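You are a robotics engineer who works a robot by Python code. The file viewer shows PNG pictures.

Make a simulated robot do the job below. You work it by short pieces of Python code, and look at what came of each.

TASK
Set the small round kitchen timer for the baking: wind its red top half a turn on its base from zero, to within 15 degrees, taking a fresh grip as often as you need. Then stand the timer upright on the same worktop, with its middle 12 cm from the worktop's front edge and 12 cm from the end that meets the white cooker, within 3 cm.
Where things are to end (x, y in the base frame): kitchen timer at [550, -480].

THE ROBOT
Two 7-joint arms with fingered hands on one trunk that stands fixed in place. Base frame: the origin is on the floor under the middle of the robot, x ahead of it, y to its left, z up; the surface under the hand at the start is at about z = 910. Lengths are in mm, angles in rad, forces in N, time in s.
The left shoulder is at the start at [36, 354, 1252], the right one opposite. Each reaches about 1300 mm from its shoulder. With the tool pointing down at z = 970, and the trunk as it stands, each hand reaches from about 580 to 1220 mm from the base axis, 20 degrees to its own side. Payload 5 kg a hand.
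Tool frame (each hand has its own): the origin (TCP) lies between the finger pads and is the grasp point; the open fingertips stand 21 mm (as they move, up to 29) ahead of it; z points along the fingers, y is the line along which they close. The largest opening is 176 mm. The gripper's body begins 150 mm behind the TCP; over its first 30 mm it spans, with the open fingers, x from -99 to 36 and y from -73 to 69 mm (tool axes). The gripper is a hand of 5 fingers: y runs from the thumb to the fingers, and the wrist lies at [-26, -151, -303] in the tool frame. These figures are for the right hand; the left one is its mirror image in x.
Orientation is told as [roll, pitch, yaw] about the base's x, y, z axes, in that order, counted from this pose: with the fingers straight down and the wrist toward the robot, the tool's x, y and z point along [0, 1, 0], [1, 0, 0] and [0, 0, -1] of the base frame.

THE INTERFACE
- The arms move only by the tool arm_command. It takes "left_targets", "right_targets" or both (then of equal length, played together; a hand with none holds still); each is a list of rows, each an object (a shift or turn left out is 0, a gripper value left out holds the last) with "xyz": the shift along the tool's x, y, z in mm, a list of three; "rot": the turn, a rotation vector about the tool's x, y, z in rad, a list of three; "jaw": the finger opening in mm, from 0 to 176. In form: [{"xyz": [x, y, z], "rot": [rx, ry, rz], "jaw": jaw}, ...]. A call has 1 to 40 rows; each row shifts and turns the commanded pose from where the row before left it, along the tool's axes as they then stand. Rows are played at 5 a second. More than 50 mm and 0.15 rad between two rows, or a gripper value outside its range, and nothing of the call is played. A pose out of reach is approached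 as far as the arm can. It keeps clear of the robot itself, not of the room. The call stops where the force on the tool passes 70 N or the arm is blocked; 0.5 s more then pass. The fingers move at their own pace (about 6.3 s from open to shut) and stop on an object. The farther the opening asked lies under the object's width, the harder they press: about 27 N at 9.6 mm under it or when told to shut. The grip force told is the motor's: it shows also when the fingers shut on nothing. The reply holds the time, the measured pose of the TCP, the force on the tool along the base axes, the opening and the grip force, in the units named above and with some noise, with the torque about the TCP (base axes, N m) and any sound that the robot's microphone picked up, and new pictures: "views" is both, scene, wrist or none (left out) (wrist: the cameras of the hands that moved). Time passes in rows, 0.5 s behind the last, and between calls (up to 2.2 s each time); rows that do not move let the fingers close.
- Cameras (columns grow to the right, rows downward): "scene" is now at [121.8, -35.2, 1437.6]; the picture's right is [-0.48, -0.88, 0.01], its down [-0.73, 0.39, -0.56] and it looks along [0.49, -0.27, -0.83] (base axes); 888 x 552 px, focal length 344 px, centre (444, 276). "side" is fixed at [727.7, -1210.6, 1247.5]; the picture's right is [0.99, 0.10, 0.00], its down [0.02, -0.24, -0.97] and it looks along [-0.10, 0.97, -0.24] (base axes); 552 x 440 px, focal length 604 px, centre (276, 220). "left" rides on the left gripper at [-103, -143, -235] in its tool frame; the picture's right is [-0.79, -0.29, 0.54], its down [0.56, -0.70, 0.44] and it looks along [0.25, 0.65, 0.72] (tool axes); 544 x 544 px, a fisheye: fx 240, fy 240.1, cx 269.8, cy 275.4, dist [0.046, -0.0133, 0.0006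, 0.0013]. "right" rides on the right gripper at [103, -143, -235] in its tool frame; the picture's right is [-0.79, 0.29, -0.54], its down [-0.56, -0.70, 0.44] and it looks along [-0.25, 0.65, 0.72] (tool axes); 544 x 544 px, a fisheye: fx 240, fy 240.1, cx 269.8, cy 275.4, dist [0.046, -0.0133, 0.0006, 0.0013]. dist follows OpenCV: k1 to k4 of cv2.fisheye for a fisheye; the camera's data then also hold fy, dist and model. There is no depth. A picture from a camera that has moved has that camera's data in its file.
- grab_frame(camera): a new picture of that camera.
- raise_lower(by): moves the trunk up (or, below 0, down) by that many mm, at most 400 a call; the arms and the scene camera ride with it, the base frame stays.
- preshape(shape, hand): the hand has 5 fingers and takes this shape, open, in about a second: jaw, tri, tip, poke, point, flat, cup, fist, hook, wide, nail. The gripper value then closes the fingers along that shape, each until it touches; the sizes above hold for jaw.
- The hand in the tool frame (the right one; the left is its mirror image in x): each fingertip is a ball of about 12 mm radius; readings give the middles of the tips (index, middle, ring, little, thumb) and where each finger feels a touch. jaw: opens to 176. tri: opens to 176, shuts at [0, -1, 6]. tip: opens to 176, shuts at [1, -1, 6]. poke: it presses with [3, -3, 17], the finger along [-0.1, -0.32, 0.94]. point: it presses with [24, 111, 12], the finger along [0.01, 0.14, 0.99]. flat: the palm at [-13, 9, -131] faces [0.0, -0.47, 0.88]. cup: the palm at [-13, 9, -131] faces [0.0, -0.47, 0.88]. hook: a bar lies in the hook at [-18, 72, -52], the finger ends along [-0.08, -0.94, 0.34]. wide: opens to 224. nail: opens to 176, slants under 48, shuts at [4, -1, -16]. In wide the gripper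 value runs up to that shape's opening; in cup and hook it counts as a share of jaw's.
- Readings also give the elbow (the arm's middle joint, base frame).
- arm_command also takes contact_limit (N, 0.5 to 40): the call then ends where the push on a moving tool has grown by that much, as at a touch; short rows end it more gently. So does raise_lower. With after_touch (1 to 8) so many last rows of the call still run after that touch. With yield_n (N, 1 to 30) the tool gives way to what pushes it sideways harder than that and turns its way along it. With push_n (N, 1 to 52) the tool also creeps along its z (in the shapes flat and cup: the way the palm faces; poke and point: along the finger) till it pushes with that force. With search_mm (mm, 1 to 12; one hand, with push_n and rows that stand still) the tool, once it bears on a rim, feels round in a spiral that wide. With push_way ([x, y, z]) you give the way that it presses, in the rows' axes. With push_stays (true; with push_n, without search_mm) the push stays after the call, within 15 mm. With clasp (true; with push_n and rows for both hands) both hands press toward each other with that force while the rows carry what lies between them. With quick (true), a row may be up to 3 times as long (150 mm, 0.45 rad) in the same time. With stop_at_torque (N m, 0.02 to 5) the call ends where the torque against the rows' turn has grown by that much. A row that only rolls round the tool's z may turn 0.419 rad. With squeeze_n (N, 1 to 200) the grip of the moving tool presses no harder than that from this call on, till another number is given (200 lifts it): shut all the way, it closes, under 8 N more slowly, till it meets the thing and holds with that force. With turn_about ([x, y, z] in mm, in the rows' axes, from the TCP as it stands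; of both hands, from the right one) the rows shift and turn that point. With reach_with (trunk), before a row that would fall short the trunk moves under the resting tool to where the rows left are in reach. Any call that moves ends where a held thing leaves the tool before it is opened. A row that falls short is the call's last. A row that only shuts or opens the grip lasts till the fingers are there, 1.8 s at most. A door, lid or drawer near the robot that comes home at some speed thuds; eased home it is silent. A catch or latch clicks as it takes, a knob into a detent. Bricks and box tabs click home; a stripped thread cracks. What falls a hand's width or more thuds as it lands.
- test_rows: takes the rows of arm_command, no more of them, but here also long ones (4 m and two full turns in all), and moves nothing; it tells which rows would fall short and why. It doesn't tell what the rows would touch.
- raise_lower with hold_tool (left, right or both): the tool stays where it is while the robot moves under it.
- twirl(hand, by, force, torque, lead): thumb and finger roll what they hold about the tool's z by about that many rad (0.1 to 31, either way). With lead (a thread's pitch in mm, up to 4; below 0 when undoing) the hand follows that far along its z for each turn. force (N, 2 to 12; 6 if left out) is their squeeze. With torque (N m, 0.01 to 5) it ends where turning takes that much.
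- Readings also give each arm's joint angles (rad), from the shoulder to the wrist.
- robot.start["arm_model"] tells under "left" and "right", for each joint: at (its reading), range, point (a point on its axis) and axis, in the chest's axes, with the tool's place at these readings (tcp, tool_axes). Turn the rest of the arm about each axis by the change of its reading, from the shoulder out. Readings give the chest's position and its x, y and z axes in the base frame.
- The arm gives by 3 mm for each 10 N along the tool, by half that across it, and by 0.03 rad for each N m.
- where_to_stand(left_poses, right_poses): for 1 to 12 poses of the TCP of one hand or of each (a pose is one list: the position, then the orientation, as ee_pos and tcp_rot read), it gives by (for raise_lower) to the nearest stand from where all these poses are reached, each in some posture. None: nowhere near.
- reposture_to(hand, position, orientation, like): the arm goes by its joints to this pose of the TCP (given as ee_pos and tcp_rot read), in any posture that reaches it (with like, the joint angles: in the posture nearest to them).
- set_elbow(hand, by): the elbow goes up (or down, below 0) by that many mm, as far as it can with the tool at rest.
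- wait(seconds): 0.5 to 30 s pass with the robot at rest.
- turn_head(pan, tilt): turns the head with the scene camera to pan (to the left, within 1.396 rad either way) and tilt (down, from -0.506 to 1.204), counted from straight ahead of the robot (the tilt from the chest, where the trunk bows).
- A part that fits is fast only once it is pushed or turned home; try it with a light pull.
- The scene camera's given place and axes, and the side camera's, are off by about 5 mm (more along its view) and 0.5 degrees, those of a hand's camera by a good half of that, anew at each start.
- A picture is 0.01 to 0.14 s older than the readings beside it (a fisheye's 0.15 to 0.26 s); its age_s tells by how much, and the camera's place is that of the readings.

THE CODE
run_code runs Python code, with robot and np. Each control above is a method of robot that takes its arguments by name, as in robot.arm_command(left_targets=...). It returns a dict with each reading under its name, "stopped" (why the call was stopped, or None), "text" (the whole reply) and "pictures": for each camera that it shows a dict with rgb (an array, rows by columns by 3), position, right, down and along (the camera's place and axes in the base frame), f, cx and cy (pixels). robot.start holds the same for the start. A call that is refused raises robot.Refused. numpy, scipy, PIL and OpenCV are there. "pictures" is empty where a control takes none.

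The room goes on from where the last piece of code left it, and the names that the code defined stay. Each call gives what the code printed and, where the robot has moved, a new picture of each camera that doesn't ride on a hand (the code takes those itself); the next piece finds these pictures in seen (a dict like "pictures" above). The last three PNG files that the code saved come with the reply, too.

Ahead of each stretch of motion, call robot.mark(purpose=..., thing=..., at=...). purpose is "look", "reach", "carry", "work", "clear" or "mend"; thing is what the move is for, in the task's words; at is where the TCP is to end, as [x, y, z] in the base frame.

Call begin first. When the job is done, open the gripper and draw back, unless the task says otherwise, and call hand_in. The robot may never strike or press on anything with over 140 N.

Request:
begin()

```text
The code runs in /workdir/runs/start0.
time: 0.0
left_ee_pos: [909.5, 197.9, 1103.9]
left_tcp_rot: [0.0, 0.001, 0.0]
left_contact_force: [-0.1, -0.5, -0.1]
left_wrist_torque: [-0.01, 0.0, -0.01]
left_width: 175.5
left_grip_force: 0.1
left_shape: jaw
left_fingertips: [[-11.5, 100.0, 6.6], [18.7, 99.6, 6.4], [48.7, 101.3, -0.4], [75.4, 96.9, -32.0], [0.1, -100.7, 4.2]]
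left_joint angles: [1.169, 0.093, -0.372, 1.564, 0.253, -1.946, 0.398]
left_elbow: [497.1, 387.3, 1061.1]
right_ee_pos: [768.2, -530.1, 1167.4]
right_tcp_rot: [-0.001, 0.002, -0.001]
right_contact_force: [-1.1, 0.5, 0.1]
right_wrist_torque: [-0.01, -0.02, 0.04]
right_width: 175.8
right_grip_force: 0.0
right_shape: jaw
right_fingertips: [[11.2, 99.4, 5.5], [-19.6, 99.8, 6.3], [-48.4, 100.4, 0.3], [-75.1, 98.6, -32.1], [0.7, -101.3, 4.0]]
right_joint angles: [1.189, 0.918, -0.428, 1.854, 1.038, -1.836, 0.499]
right_elbow: [336.9, -744.8, 1145.6]
trunk travel left (down, up): [-412.0, 389.0]
chest position: [34.5, -0.8, 1253.3]
chest axes: [[0.9969, 0.0, -0.0788], [0.0, 1.0, 0.0], [0.0788, 0.0, 0.9969]]
head pan, tilt: [-0.496, 0.965]
at 0 s; pictures: scene, side
```

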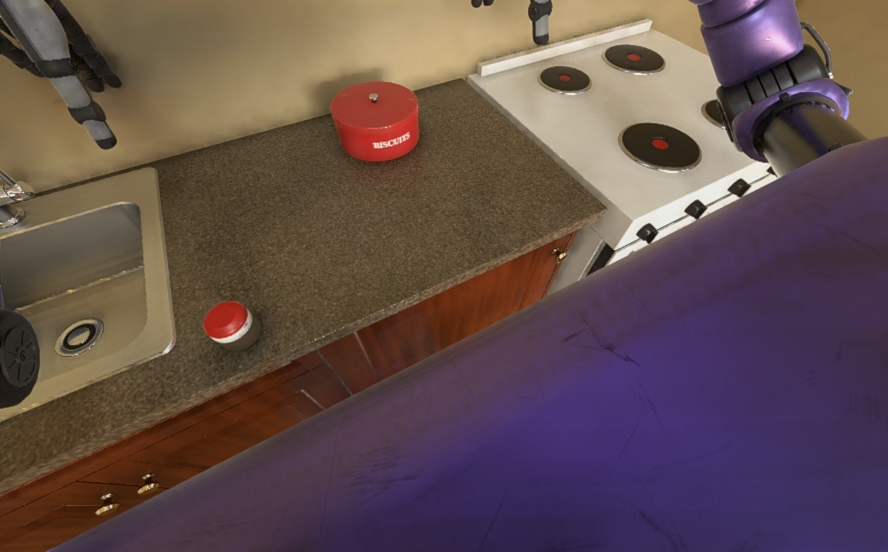

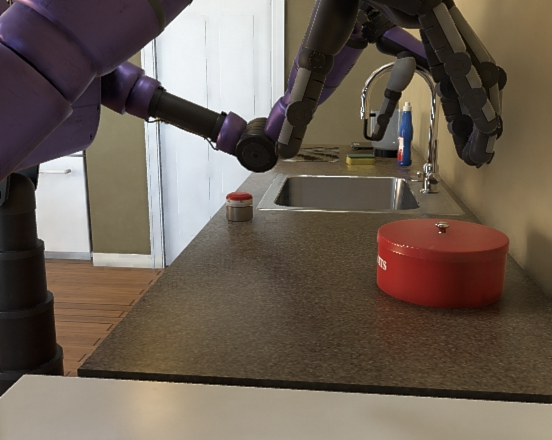

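```python
from PIL import Image
import cv2, json
S=robot.start
print(S.keys())
print(S['arm_model'])
P=S['pictures']
for k,p in P.items():
    print(k,{a:b for a,b in p.items() if a!='rgb'})
def crop(p,x0,y0,x1,y1,s,name):
    im=Image.fromarray(np.asarray(p['rgb']).astype(np.uint8)).crop((x0,y0,x1,y1)).resize(((x1-x0)*s,(y1-y0)*s),Image.BICUBIC); im.save(name)
crop(P['scene'],190,280,280,370,10,'a.png')
crop(P['side'],205,175,275,235,12,'b.png')
```

```text
dict_keys(['stopped', 'text', 'time', 'left_ee_pos', 'left_tcp_rot', 'left_contact_force', 'left_wrist_torque', 'left_width', 'left_grip_force', 'left_shape', 'left_fingertips', 'left_joint angles', 'left_elbow', 'right_ee_pos', 'right_tcp_rot', 'right_contact_force', 'right_wrist_torque', 'right_width', 'right_grip_force', 'right_shape', 'right_fingertips', 'right_joint angles', 'right_elbow', 'trunk travel left (down, up)', 'chest position', 'chest axes', 'head pan, tilt', 'pictures', 'arm_model'])
{'left': {'at': [1.17007, 0.0925, -0.37123, 1.56364, 0.25377, -1.94517, 0.39776], 'range': [[-1.15192, 2.96706], [-0.40143, 2.56563], [-2.56563, 2.56563], [0.03491, 2.51327], [-2.86234, 2.86234], [-2.00713, 2.00713], [-3.00197, 3.00197]], 'point': [[1.8, 268.4, -0.6], [1.8, 354.2, -0.6], [139.9, 368.0, -56.7], [476.3, 387.0, -156.5], [567.4, 337.3, -45.5], [689.1, 224.3, 220.2], [726.1, 224.4, 179.5]], 'axis': [[0.0, -1.0, 0.0], [0.3766, 0.0, 0.9264], [-0.9224, -0.0923, 0.375], [-0.0569, -0.9279, -0.3684], [-0.3886, 0.3605, -0.848], [-0.286, -0.922, -0.2609], [-0.6731, -0.0004, 0.7396]], 'slides': [False, False, False, False, False, False, False], 'tcp': [867.2, 198.2, -67.2], 'tool_axes': [[-0.0004, 1.0, 0.0002], [0.9957, 0.0004, 0.0925], [0.0925, 0.0003, -0.9957]]}, 'right': {'at': [1.18874, 0.91892, -0.42691, 1.85406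, 1.03847, -1.83626, 0.49847], 'range': [[-1.15192, 2.96706], [-0.40143, 2.56563], [-2.56563, 2.56563], [0.03491, 2.51327], [-2.86234, 2.86234], [-2.00713, 2.00713], [-3.00197, 3.00197]], 'point': [[1.8, -268.3, -0.5], [1.8, -354.1, -0.5], [86.6, -473.1, -33.2], [307.7, -741.7, -82.5], [400.7, -698.8, 29.9], [541.9, -553.6, 269.0], [578.9, -553.7, 228.3]], 'axis': [[0.0, -1.0, 0.0], [-0.3593, 0.0, -0.9332], [0.5662, -0.7949, -0.2179], [-0.5265, -0.5522, 0.6464], [0.4507, 0.4634, 0.763], [0.3539, -0.8774, 0.3238], [0.6726, -0.0018, -0.74]], 'slides': [False, False, False, False, False, False, False], 'tcp': [719.7, -528.1, -18.7], 'tool_axes': [[-0.0001, 1.0, -0.0026], [0.9958, 0.0003, 0.0918], [0.0918, -0.0026, -0.9958]]}}
scene {'position': array([ 121.8,  -35.2, 1437.6]), 'right': array([-0.4757, -0.8796,  0.0069]), 'down': array([-0.7309,  0.391 , -0.5593]), 'along': array([ 0.4893, -0.2711, -0.8289]), 'f': 344.4, 'cx': 444.0, 'cy': 276.0, 'age_s': 0.042}
right {'position': array([ 625.7, -425.7, 1402.1]), 'right': array([ 0.2898, -0.789 ,  0.5417]), 'down': array([-0.7024, -0.5598, -0.4397]), 'along': array([ 0.6502, -0.2531, -0.7164]), 'f': 240.0, 'cx': 269.8, 'cy': 275.4, 'fy': 240.1, 'dist': array([ 0.046 , -0.0133,  0.0006,  0.0013]), 'model': 'fisheye', 'age_s': 0.184}
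left {'position': array([ 767.8,   94.2, 1338.9]), 'right': array([-0.2868, -0.7913, -0.54  ]), 'down': array([-0.7039,  0.5564, -0.4415]), 'along': array([ 0.6498,  0.2534, -0.7165]), 'f': 240.0, 'cx': 269.8, 'cy': 275.4, 'fy': 240.1, 'dist': array([ 0.046 , -0.0133,  0.0006,  0.0013]), 'model': 'fisheye', 'age_s': 0.214}
side {'position': array([  727.7, -1210.6,  1247.5]), 'right': array([0.9949, 0.1011, 0.    ]), 'down': array([ 0.0245, -0.2411, -0.9702]), 'along': array([-0.0981,  0.9652, -0.2424]), 'f': 604.4, 'cx': 276.0, 'cy': 220.0, 'age_s': 0.02}
at 0 s; pictures: a.png, b.png
```

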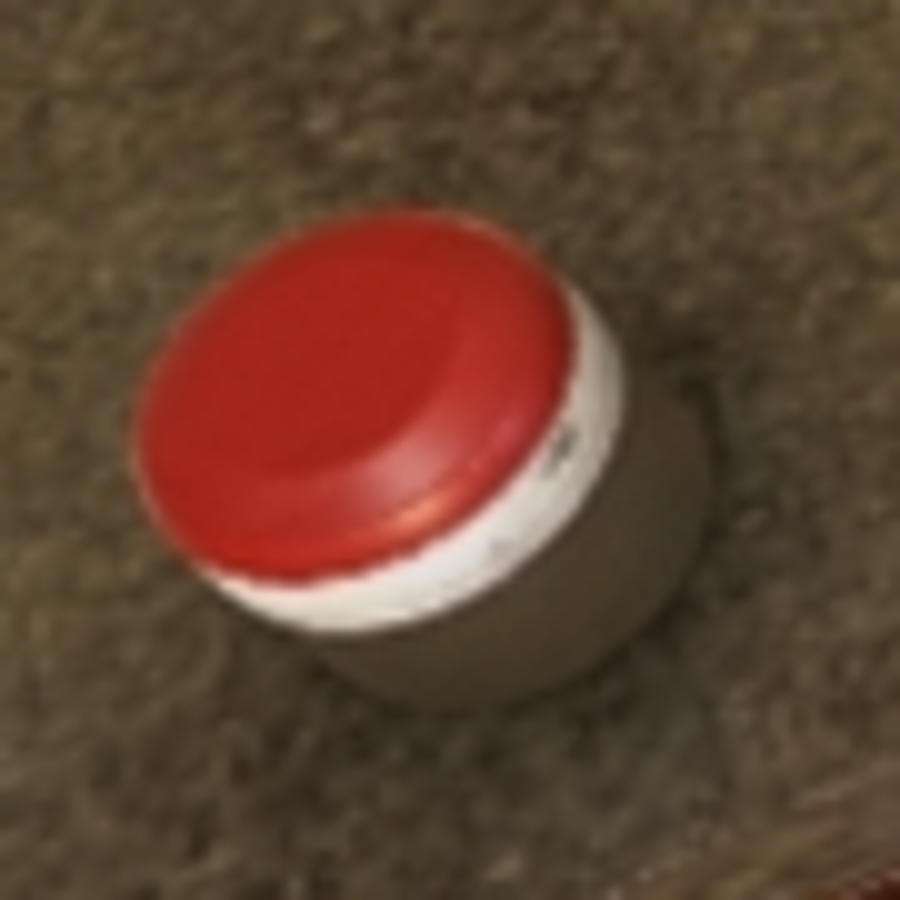

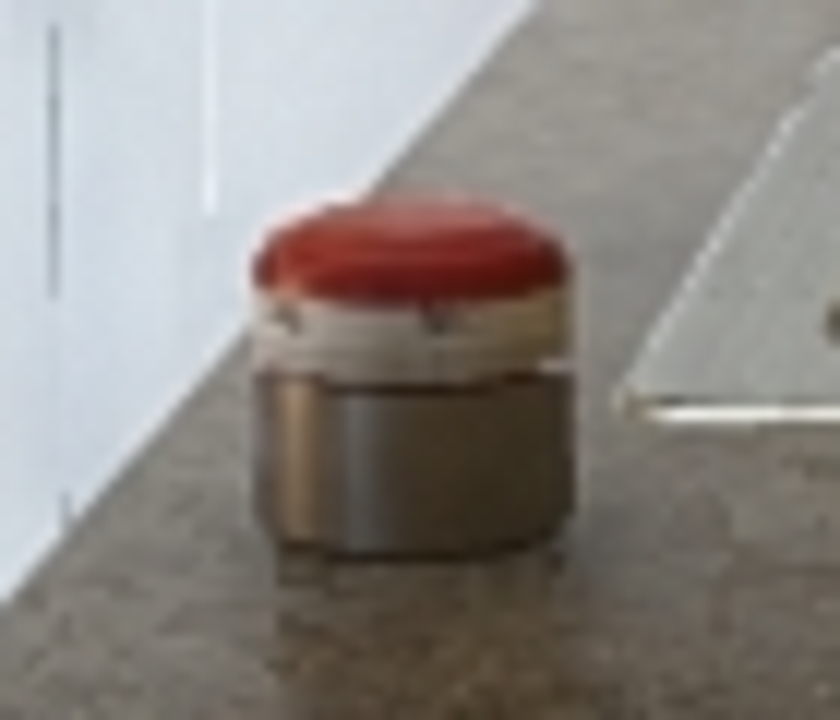

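```python
def ray(p,u,v):
    if p.get('model')=='fisheye':
        K=np.array([[p['f'],0,p['cx']],[0,p['fy'],p['cy']],[0,0,1.]])
        xy=cv2.fisheye.undistortPoints(np.array([[[u,v]]],float),K,np.array(p['dist'],float))[0,0]
    else: xy=[(u-p['cx'])/p['f'],(v-p['cy'])/p['f']]
    d=p['right']*xy[0]+p['down']*xy[1]+p['along']
    return np.array(p['position'],float),d/np.linalg.norm(d)
def onz(p,u,v,z):
    o,d=ray(p,u,v); return o+d*(z-o[2])/d[2]
def proj(p,X):
    X=np.atleast_2d(np.array(X,float))-p['position']
    c=np.stack([X@p['right'],X@p['down'],X@p['along']],1)
    if p.get('model')=='fisheye':
        r=np.hypot(c[:,0],c[:,1]); th=np.arctan2(r,c[:,2]); k=p['dist']
        td=th*(1+k[0]*th**2+k[1]*th**4+k[2]*th**6+k[3]*th**8)
        return np.stack([p['cx']+p['f']*td*c[:,0]/np.maximum(r,1e-9),p['cy']+p['fy']*td*c[:,1]/np.maximum(r,1e-9)],1)
    return np.stack([p['cx']+p['f']*c[:,0]/c[:,2],p['cy']+p['f']*c[:,1]/c[:,2]],1)
def tri(*rs):
    A=np.zeros((3,3));b=np.zeros(3)
    for o,d in rs:
        M=np.eye(3)-np.outer(d,d);A+=M;b+=M@o
    X=np.linalg.solve(A,b)
    return X,[np.linalg.norm(np.cross(X-o,d)) for o,d in rs]
print(tri(ray(P['scene'],190+33,280+35.0),ray(P['side'],205+415/12-.5,175+218/12-.5)))
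print(onz(P['side'],205+415/12-.5,175+562/12-.5,910))
for u,v in [(606,209),(467,79),(320,342),(0,482),(175,345),(155,168),(0,410)]: print((u,v),onz(P['scene'],u,v,910))
for u,v in [(79,368),(551,398),(258,209),(215,213)]: print((u,v),onz(P['side'],u,v,910))
Image.fromarray(P['left']['rgb']).resize((1088,1088),Image.BICUBIC).save('a.png')
Image.fromarray(P['right']['rgb']).resize((1088,1088),Image.BICUBIC).save('b.png')
```

```text
(array([500.87582228, 144.22189677, 967.01775211]), [np.float64(4.4798152823144495), np.float64(4.479815282314529)])
[508.51393357 112.25502389 910.        ]
(606, 209) [ 421.88860188 -595.23355407  910.        ]
(467, 79) [1030.27657687 -609.4717112   910.        ]
(320, 342) [414.39389615  32.55235246 910.        ]
(0, 482) [421.25317209 458.38422658 910.        ]
(175, 345) [520.09881733 240.35907376 910.        ]
(155, 168) [1016.21647125  240.39946993  910.        ]
(0, 410) [530.8145775  472.20452828 910.        ]
(79, 368) [ 434.91581682 -596.59155966  910.        ]
(551, 398) [ 958.90164741 -609.77203803  910.        ]
(258, 209) [535.21628491 240.92686883 910.        ]
(215, 213) [437.45724109 187.7774166  910.        ]
at 0 s; pictures: a.png, b.png
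```

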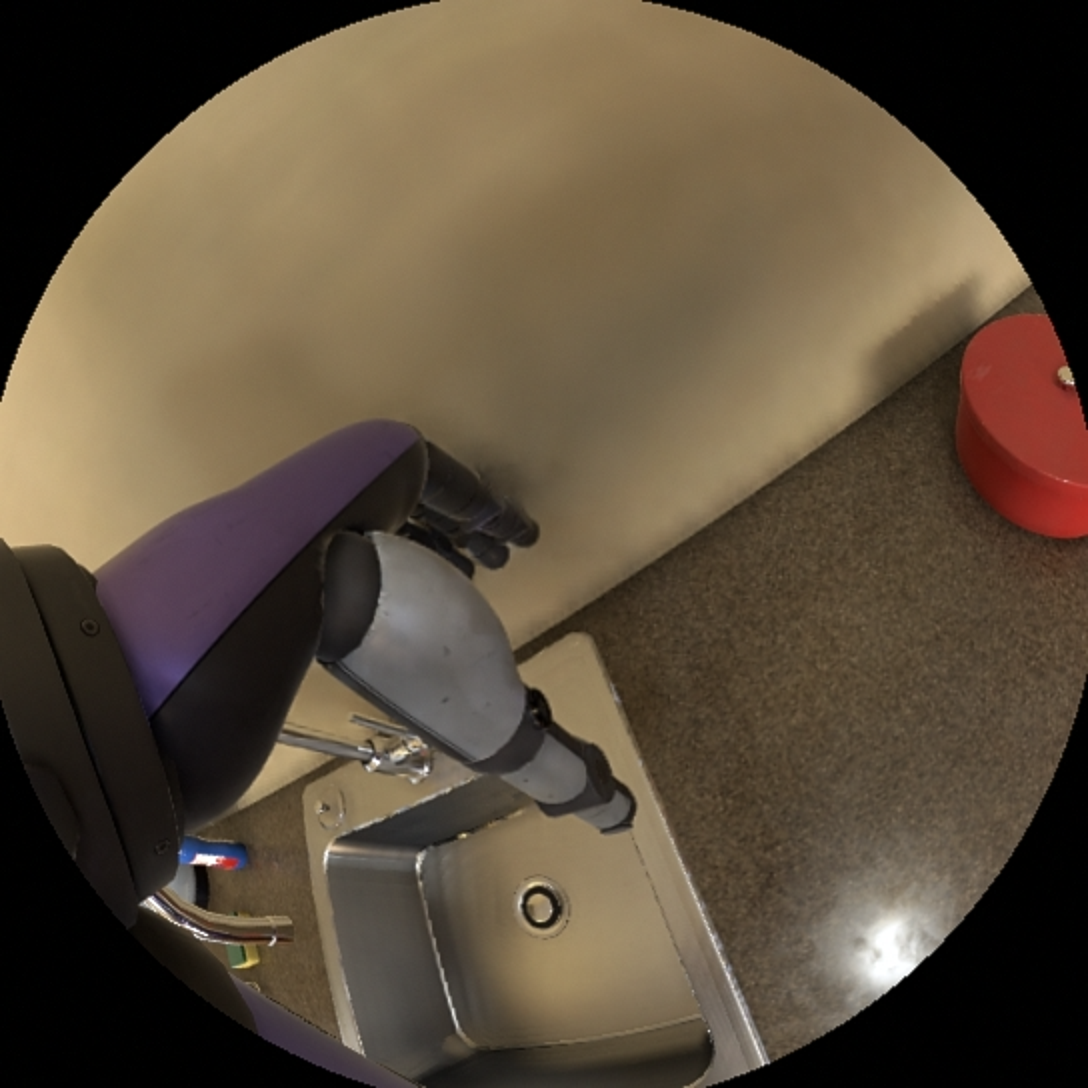

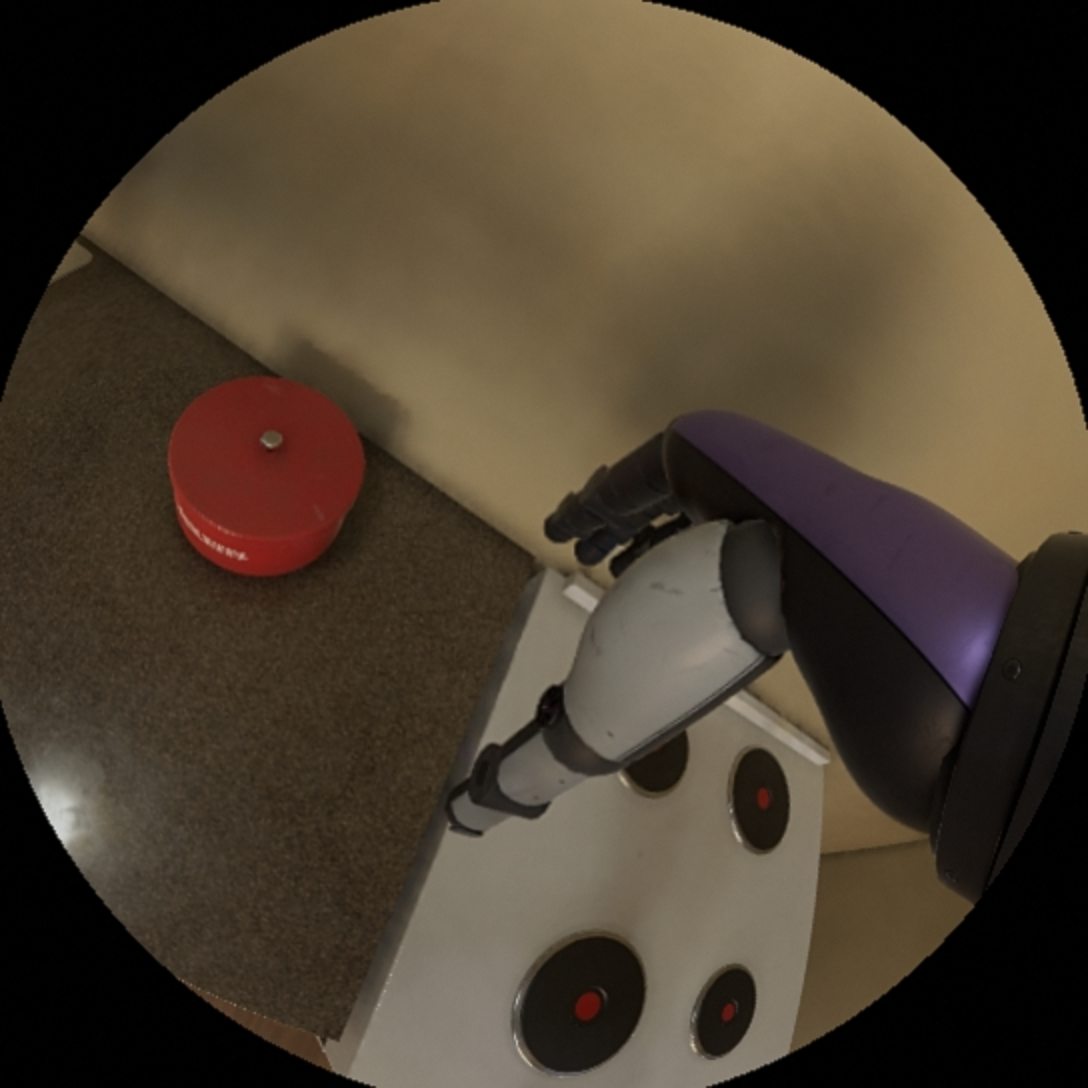

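```python
def avg(cam,n=12):
    acc=None
    for i in range(n):
        r=robot.grab_frame(camera=cam)
        p=r['pictures'][cam]
        acc=p['rgb'].astype(float) if acc is None else acc+p['rgb']
    q=dict(p); q['rgb']=acc/n
    return q,r
sc,r=avg('scene',8); sd,r=avg('side',8)
print(r['text'])
def cropf(p,x0,y0,x1,y1,s,gamma=1.0):
    a=np.asarray(p['rgb'],np.float32)[y0:y1,x0:x1]
    a=cv2.resize(a,None,fx=s,fy=s,interpolation=cv2.INTER_LANCZOS4)
    a=255*(np.clip(a,0,255)/255)**gamma
    return a.astype(np.uint8)
Image.fromarray(cropf(sc,195,292,270,360,13,0.8)).save('a.png')
Image.fromarray(cropf(sd,218,184,262,228,20,0.8)).save('b.png')
```

```text
taken
at 0 s; pictures: a.png, b.png
```

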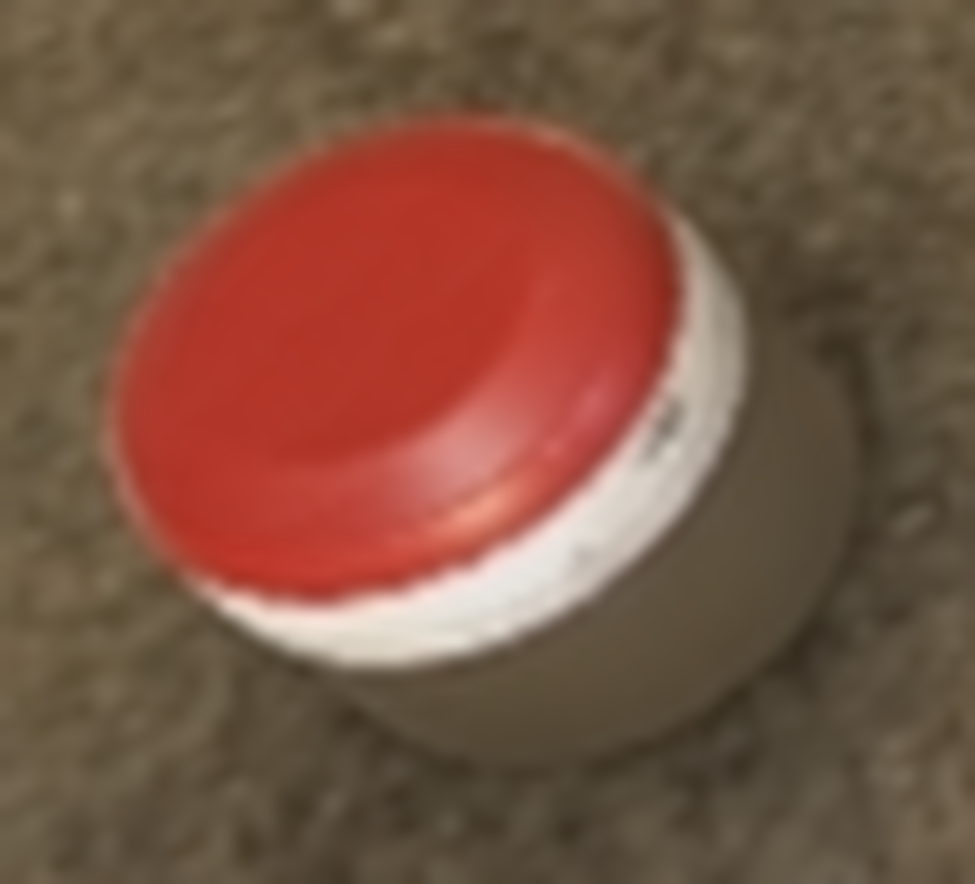

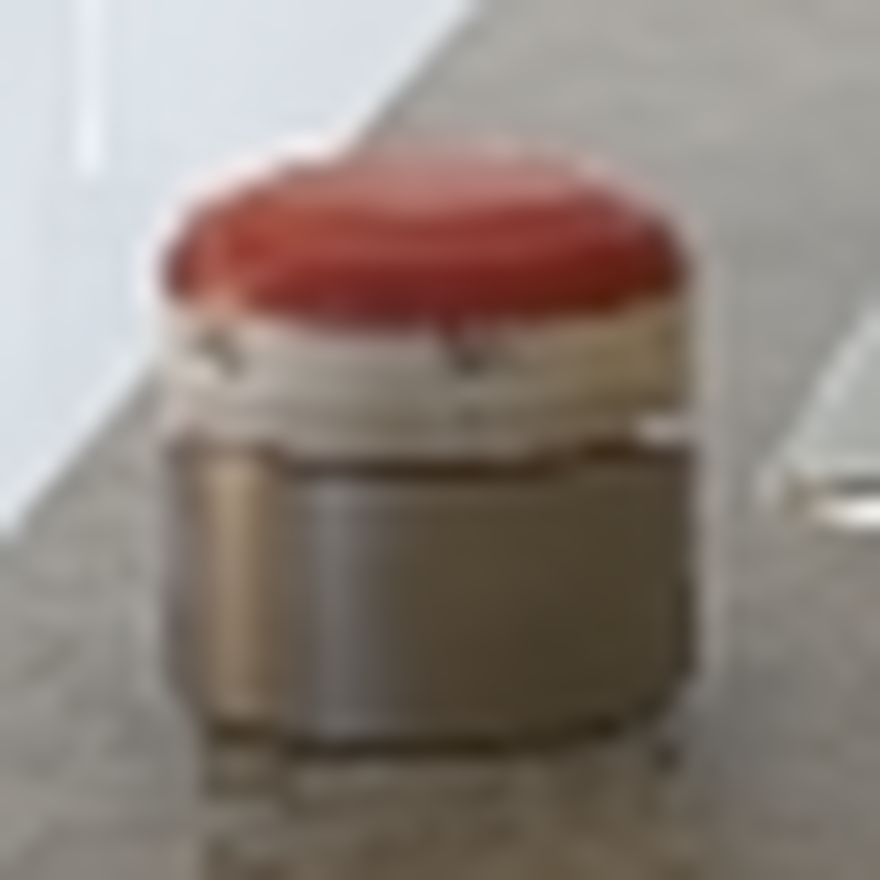

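```python
from scipy.spatial.transform import Rotation as Rot, Slerp
R0=np.array([[0,1,0],[1,0,0],[0,0,-1.]]).T
def RR(rpy): return Rot.from_euler('xyz',rpy).as_matrix()@R0
def rpy(R): return Rot.from_matrix(R@R0.T).as_euler('xyz')
def Y(deg): return RR([0,0,np.radians(deg)])
def rows_from(p,R,poses):
    out=[]
    for q in poses:
        p2,R2=np.array(q[0],float),q[1]
        row={'xyz':(R.T@(p2-p)).tolist(),'rot':Rot.from_matrix(R.T@R2).as_rotvec().tolist()}
        if len(q)>2 and q[2] is not None: row['jaw']=float(q[2])
        out.append(row); p,R=p2,R2
    return out
def pose(r,h): return np.array(r[h+'_ee_pos'],float),RR(r[h+'_tcp_rot'])
T=np.array([504,144,961.])
for y0 in (195,180,165,150,135,120):
    ps=[[*T,0,0,float(np.radians((y+180)%360-180))] for y in np.linspace(y0,y0-180,7)]
    try:
        r=robot.where_to_stand(right_poses=ps); print(y0,r['text'])
    except robot.Refused as e: print(y0,e)
p,R=pose(S,'right')
for y0 in (180,165,150,135):
    poses=[((p+T+[0,0,100])/2,Y(y0/2)),(T+[0,0,100],Y(y0)),(T,Y(y0))]+[(T,Y(y)) for y in np.linspace(y0-15,y0-195,13)]
    r=robot.test_rows(right_targets=rows_from(p,R,poses)); print(y0,r['text'])
```

```text
195 by: -100.0
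180 by: 0.0
165 by: 0.0
150 by: 0.0
135 by: 0.0
120 by: 0.0
180 right hand would fall short: row 3 (row 3: the arm would meet the other arm; short by 97.0 mm and 0.0 rad; another posture of the arm reaches the last pose; with reach_with the robot looks for a place from which the rows are in reach)
right fingertips at the last pose, as now bent (base frame): [[601.0, 130.0, 953.0], [593.0, 101.0, 952.0], [586.0, 73.0, 959.0], [576.0, 48.0, 991.0], [404.0, 171.0, 955.0]]
165 every row is in reach
right fingertips at the last pose, as now bent (base frame): [[593.0, 105.0, 953.0], [578.0, 79.0, 952.0], [565.0, 53.0, 959.0], [549.0, 31.0, 991.0], [414.0, 196.0, 955.0]]
150 every row is in reach
right fingertips at the last pose, as now bent (base frame): [[580.0, 82.0, 953.0], [559.0, 61.0, 952.0], [539.0, 40.0, 959.0], [518.0, 23.0, 991.0], [430.0, 217.0, 955.0]]
135 every row is in reach
right fingertips at the last pose, as now bent (base frame): [[561.0, 64.0, 953.0], [535.0, 49.0, 952.0], [510.0, 34.0, 959.0], [485.0, 23.0, 991.0], [451.0, 233.0, 955.0]]
at 0 s; pictures: scene, side
```

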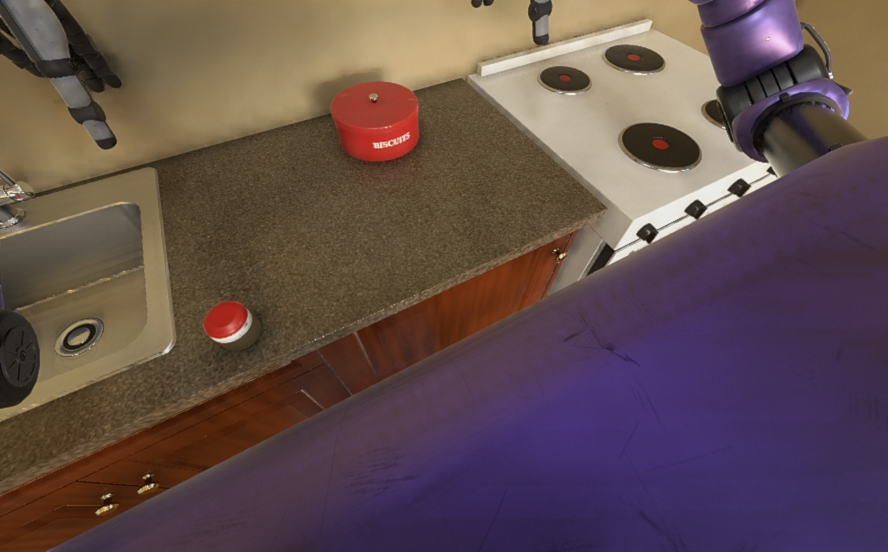

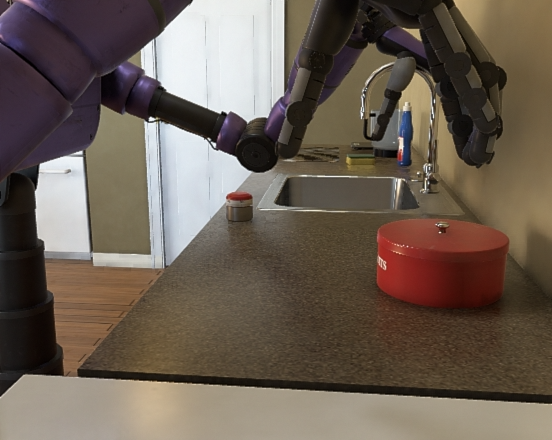

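```python
cmd={'right':(np.array([768.2,-530.1,1167.4]),Y(0)),'left':(np.array([909.5,197.9,1103.9]),Y(0))}
def ease(n,a=0.25):
    t=(np.arange(n)+0.5)/n; v=np.minimum(1,np.minimum(t,1-t)/a); s=np.cumsum(v); return s/s[-1]
def show(r,h='right'):
    print('\n'.join(l for l in r['text'].split('\n') if not l.startswith('left' if h=='right' else 'right' if h=='left' else '~') and not l.startswith(('chest axes','head'))))
    print('stopped:',r['stopped'])
def play(h,poses,test=False,**kw):
    rows=rows_from(*cmd[h],poses)
    if test: return robot.test_rows(**{h+'_targets':rows})
    r=robot.arm_command(**{h+'_targets':rows},**kw)
    cmd[h]=(np.array(poses[-1][0],float),poses[-1][1]) if r['stopped'] is None else pose(r,h)
    return r
def bez(pts,s):
    pts=[np.array(q,float) for q in pts]
    while len(pts)>1: pts=[a*(1-s)+b*s for a,b in zip(pts,pts[1:])]
    return pts[0]
H=np.array([504,144,1015.])
p0=cmd['right'][0]
poses=[(bez([p0,[660,-290,1167],[520,90,1130],H],s),Y(140*s),176-66*s) for s in ease(26)]
rows=rows_from(*cmd['right'],poses)
print(max(np.linalg.norm(q['xyz']) for q in rows),max(np.linalg.norm(q['rot']) for q in rows))
t=play('right',poses,test=True); print(t['text'])
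if 'every row' in t['text']:
    robot.mark(purpose='reach',thing='kitchen timer',at=[504,144,962])
    r=robot.preshape(shape='tri',hand='right'); show(r)
    r=play('right',poses,views='both'); show(r)
    rH=r
    Image.fromarray(r['pictures']['right']['rgb']).resize((1088,1088),Image.BICUBIC).save('a.png')
```

```text
46.79251460631461 0.12505902514290096
every row is in reach
right fingertips at the last pose, as now bent (base frame): [[417.0, 201.0, 1007.0], [437.0, 224.0, 1006.0], [454.0, 247.0, 1013.0], [474.0, 266.0, 1044.0], [579.0, 80.0, 1009.0]]
time: 0.9
right_ee_pos: [767.8, -530.0, 1167.6]
right_tcp_rot: [-0.005, 0.005, -0.002]
right_contact_force: [0.0, 0.6, 0.4]
right_wrist_torque: [-0.01, -0.02, -0.03]
right_width: 174.2
right_grip_force: 0.0
right_shape: tri
right_fingertips: [[13.8, 98.8, 6.3], [-15.2, 100.1, 7.3], [-43.9, -12.0, -93.7], [-64.0, -16.2, -97.4], [0.7, -101.3, 4.0]]
right_joint angles: [1.192, 0.918, -0.429, 1.854, 1.037, -1.84, 0.501]
right_elbow: [335.4, -743.5, 1144.2]
trunk travel left (down, up): [-412.0, 389.0]
chest position: [34.3, -0.8, 1253.3]
stopped: None
time: 7.0
right_ee_pos: [499.9, 144.3, 1012.0]
right_tcp_rot: [0.005, -0.001, 2.445]
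right_contact_force: [-0.1, -0.6, -0.2]
right_wrist_torque: [0.01, -0.02, -0.01]
right_width: 111.3
right_grip_force: 0.1
right_shape: tri
right_fingertips: [[15.2, 67.4, 7.5], [-15.0, 67.0, 6.8], [-42.2, -12.7, -96.8], [-62.9, -14.7, -107.5], [-0.2, -68.8, 6.1]]
right_joint angles: [1.353, 0.038, -1.093, 1.606, 1.803, -1.642, -0.874]
right_elbow: [520.5, -340.0, 1129.8]
right joints allow a turn about the tool's z of: [3.665, -0.524]
trunk travel left (down, up): [-412.0, 389.0]
chest position: [34.3, -0.7, 1253.8]
stopped: None
at 7 s; pictures: scene, side, a.png
```

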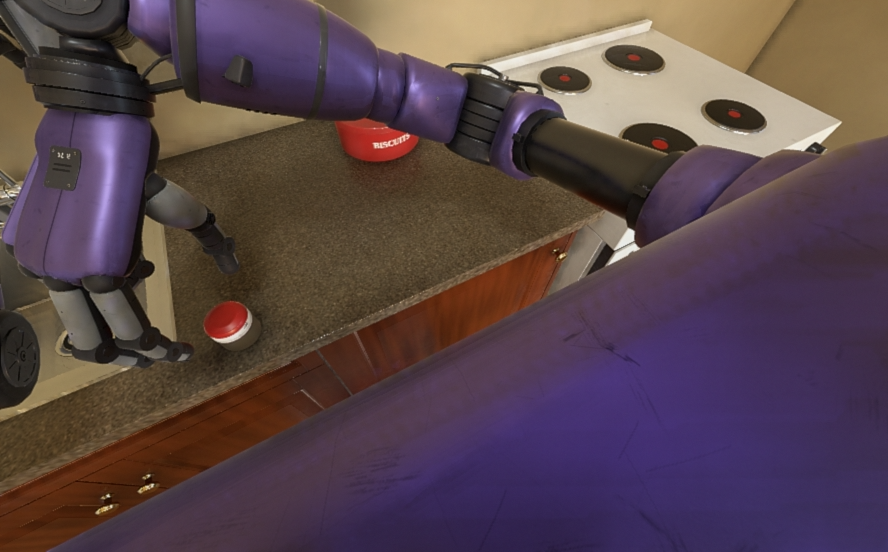

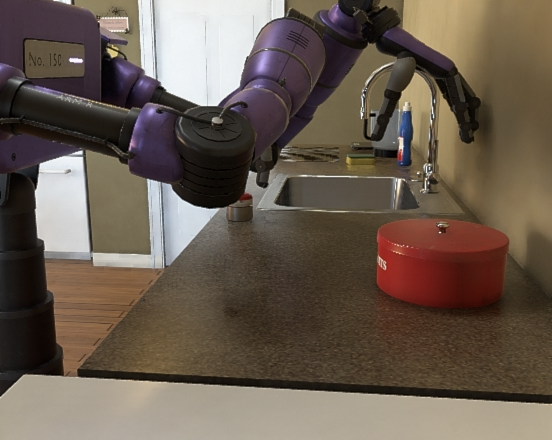

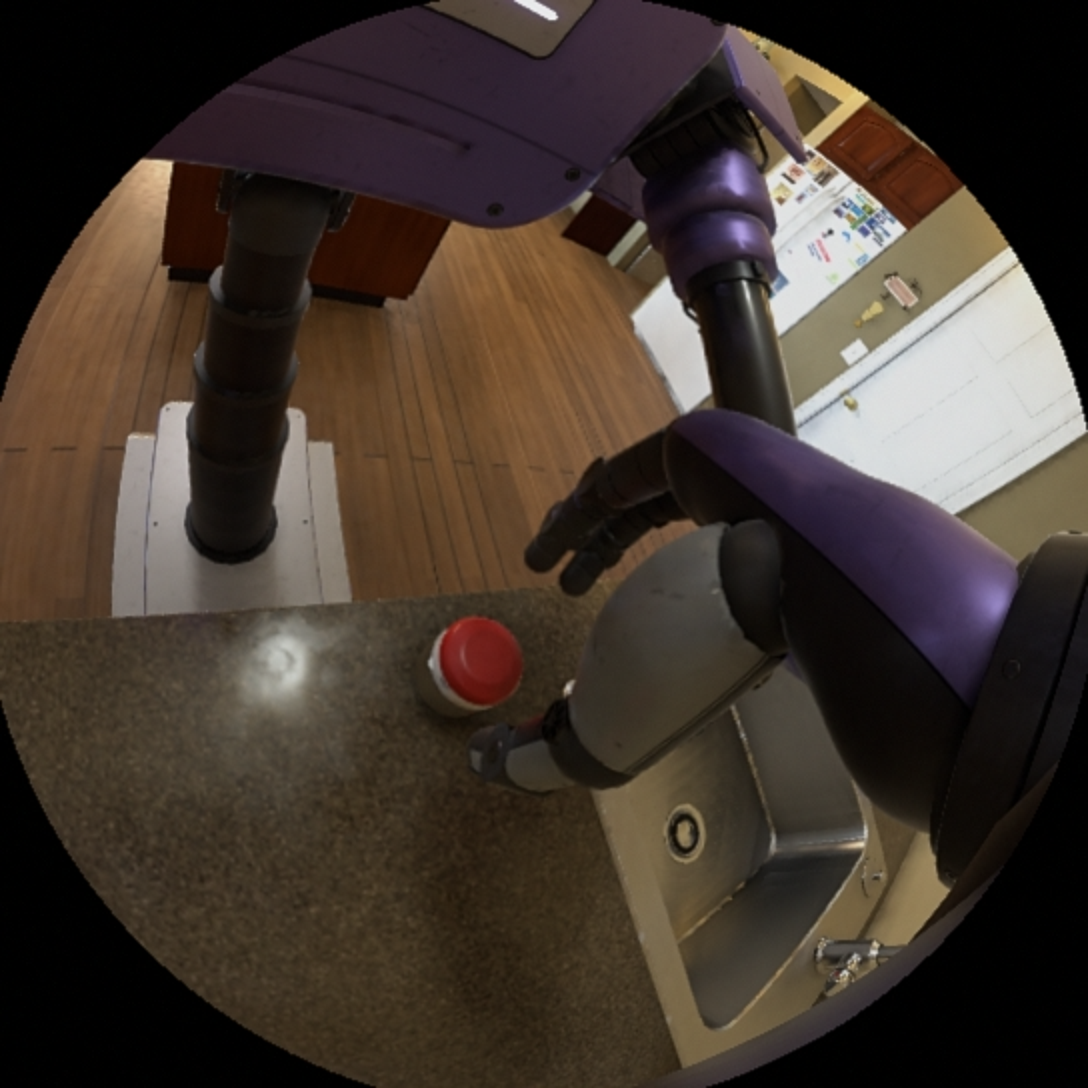

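```python
hc,_=avg('right',6); sc2,_=avg('scene',4)
print({a:b for a,b in hc.items() if a!='rgb'})
def circ(c,z,rad,n=90):
    a=np.linspace(0,2*np.pi,n,endpoint=False); return np.stack([c[0]+rad*np.cos(a),c[1]+rad*np.sin(a),np.full(n,z)],1)
def redc(p,box,s=8):
    a=cropf(p,*box,s).astype(float)
    m=((a[...,0]-a[...,1])/(a[...,0]+a[...,1]+1)>0.33).astype(np.uint8)
    cs,_=cv2.findContours(m,cv2.RETR_EXTERNAL,cv2.CHAIN_APPROX_NONE)
    c=max(cs,key=cv2.contourArea)[:,0,:].astype(float)
    return (c+0.5)/s-0.5+np.array(box[:2])
def fitc(X):
    A=np.c_[2*X[:,:2],np.ones(len(X))]; b=(X[:,:2]**2).sum(1); s=np.linalg.lstsq(A,b,rcond=None)[0]
    return s[:2].round(1),round(float(np.sqrt(s[2]+s[:2]@s[:2])),1)
bh=(200,298,272,370); bs=(195,292,270,360)
for z in (958,961,964):
    for nm,p,b in (('hand',hc,bh),('scene',sc,bs)):
        c=redc(p,b)[::8]; print(z,nm,fitc(np.array([onz(p,u,v,z) for u,v in c])))
def overlay(p,box,s,curves,gamma=0.8):
    a=np.ascontiguousarray(cropf(p,*box,s,gamma))
    for X in curves:
        for u,v in proj(p,X): cv2.circle(a,(int((u-box[0]+.5)*s),int((v-box[1]+.5)*s)),2,(0,255,255),-1)
    return a
Image.fromarray(cropf(hc,*bh,13,0.7)).save('a.png')
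p,R=pose(rH,'right'); tips=np.array(rH['right_fingertips'])@R.T+p
Image.fromarray(overlay(sc2,(150,230,280,380),7,[tips])).save('b.png')
Image.fromarray(overlay(hc,(195,250,325,400),7,[tips])).save('c.png')
for u,v in [(50,310),(150,302),(250,295.5)]: print(onz(hc,u,v,910))
```

```text
{'position': array([ 546. ,  -25.9, 1248.5]), 'right': array([0.29  , 0.7916, 0.5379]), 'down': array([ 0.8945, -0.0245, -0.4464]), 'along': array([-0.3402,  0.6106, -0.7152]), 'f': 240.0, 'cx': 269.8, 'cy': 275.4, 'fy': 240.1, 'dist': array([ 0.046 , -0.0133,  0.0006,  0.0013]), 'model': 'fisheye', 'age_s': 0.197}
958 hand (array([489.4, 141. ]), 32.3)
958 scene (array([494.9, 143.7]), 31.7)
961 hand (array([490. , 139.2]), 31.9)
961 scene (array([492.5, 142.6]), 31.5)
964 hand (array([490.6, 137.5]), 31.6)
964 scene (array([490.2, 141.5]), 31.3)
[ 425.08620593 -113.40206498  910.        ]
[421.52083333  31.49004473 910.        ]
[423.28231893 204.63127318 910.        ]
at 7 s; pictures: a.png, b.png, c.png
```

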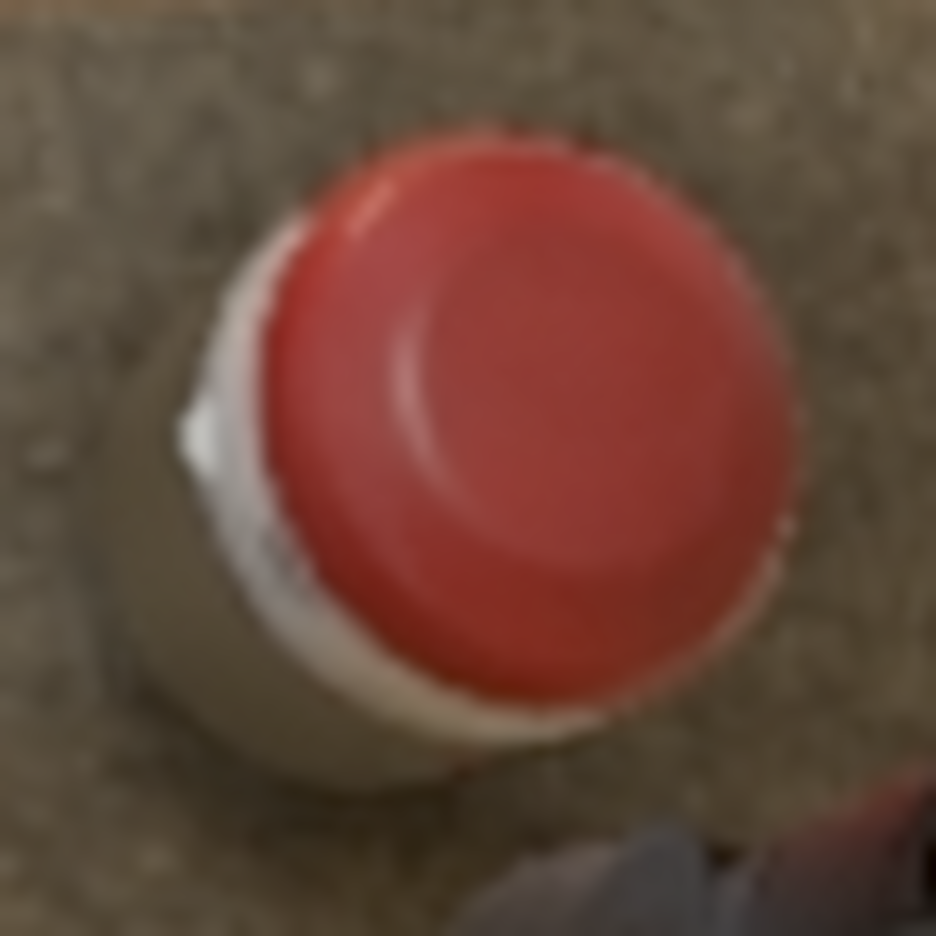

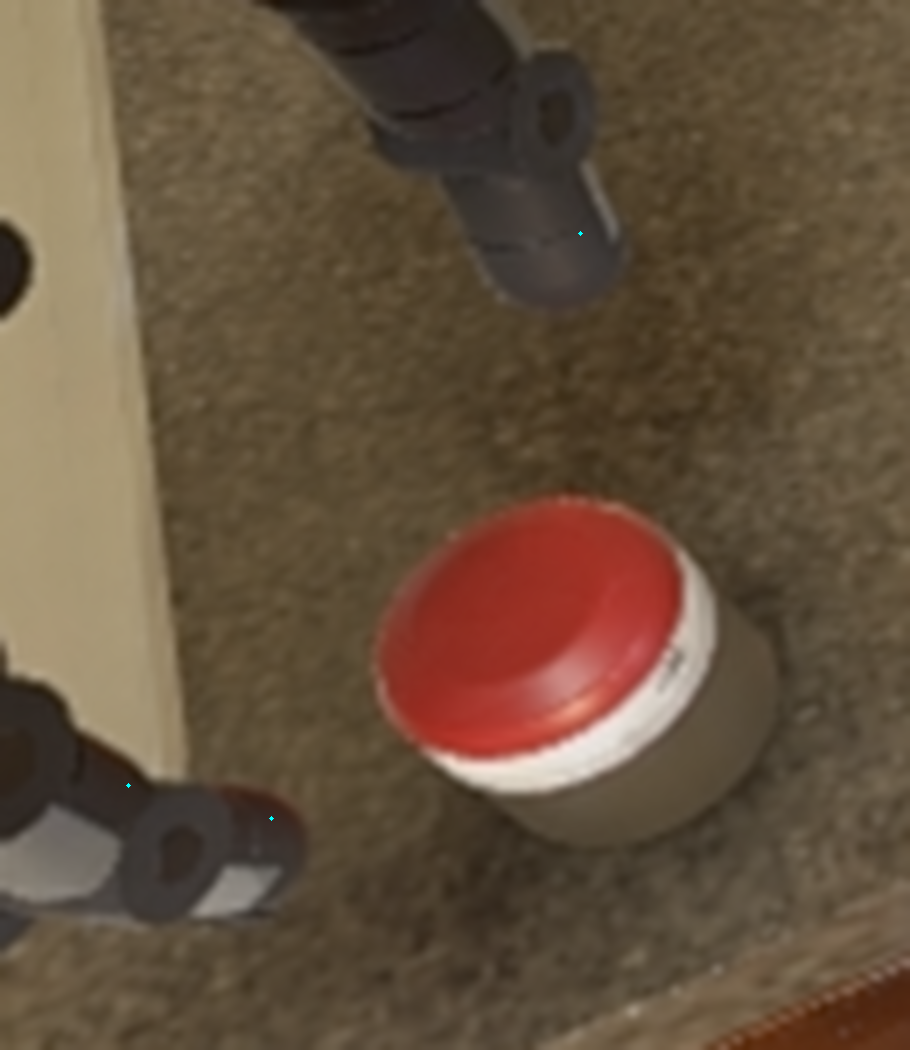

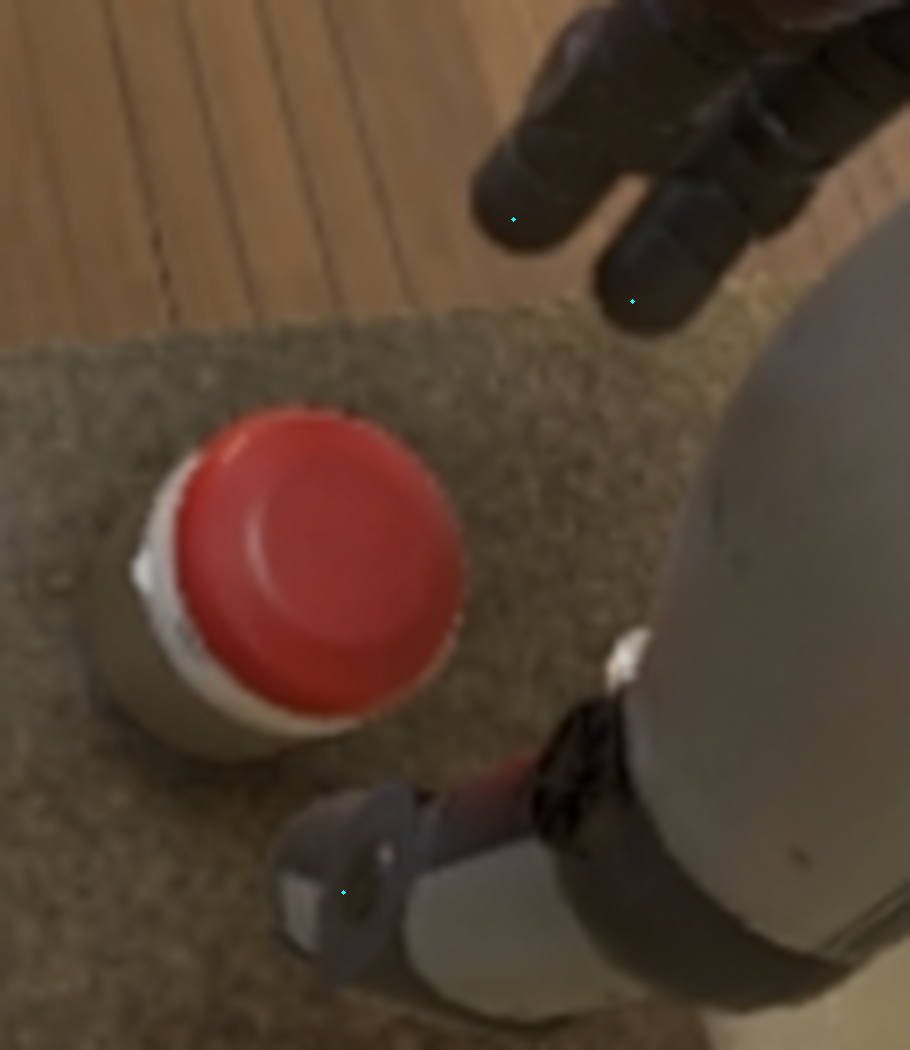

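```python
for z in (958,961,964):
    c=redc(sc2,bs)[::8]+[3.1,-3.4]; print(z,'scene',fitc(np.array([onz(sc2,u,v,z) for u,v in c])))
    c=redc(hc,bh)[::8]+[-2,2.7]; print(z,'hand',fitc(np.array([onz(hc,u,v,z) for u,v in c])))
def unwrap(p,c,rad=30.7,z0=908,z1=966,a0=0,a1=360,sa=4,sz=6,gamma=0.7):
    a=np.radians(np.arange(a0,a1,1/sa)); z=np.arange(z1,z0,-1/sz)
    A,Z=np.meshgrid(a,z)
    X=np.stack([c[0]+rad*np.cos(A),c[1]+rad*np.sin(A),Z],-1).reshape(-1,3)
    uv=proj(p,X).reshape(*A.shape,2).astype(np.float32)
    im=cv2.remap(np.asarray(p['rgb'],np.float32),uv[...,0],uv[...,1],cv2.INTER_CUBIC)
    im=np.ascontiguousarray((255*(np.clip(im,0,255)/255)**gamma).astype(np.uint8))
    for d in range(int(np.ceil(a0/10)*10),int(a1),10):
        x=int((d-a0)*sa); cv2.line(im,(x,im.shape[0]-8),(x,im.shape[0]),(0,255,255),1)
        if d%20==0: cv2.putText(im,str(d),(x-14,im.shape[0]-12),0,0.45,(0,255,255),1)
    return im
Image.fromarray(np.vstack([unwrap(hc,(490,139.2),a0=120,a1=380),unwrap(sc,(492.5,142.6),a0=120,a1=380),unwrap(sd,(503.5,141),a0=120,a1=380,z0=905,z1=963)])).save('a.png')
Image.fromarray(overlay(hc,bh,13,[circ((490,139.2),z,30.7) for z in (912,943,960)],0.7)).save('b.png')
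Image.fromarray(overlay(sc,bs,13,[circ((492.5,142.6),z,30.7) for z in (912,943,960)],0.7)).save('c.png')
```

```text
958 scene (array([498.6, 138.1]), 31.9)
958 hand (array([492.8, 136.7]), 31.9)
961 scene (array([496.2, 137. ]), 31.7)
961 hand (array([493.3, 135. ]), 31.5)
964 scene (array([493.9, 135.9]), 31.5)
964 hand (array([493.9, 133.3]), 31.2)
at 7 s; pictures: a.png, b.png, c.png
```

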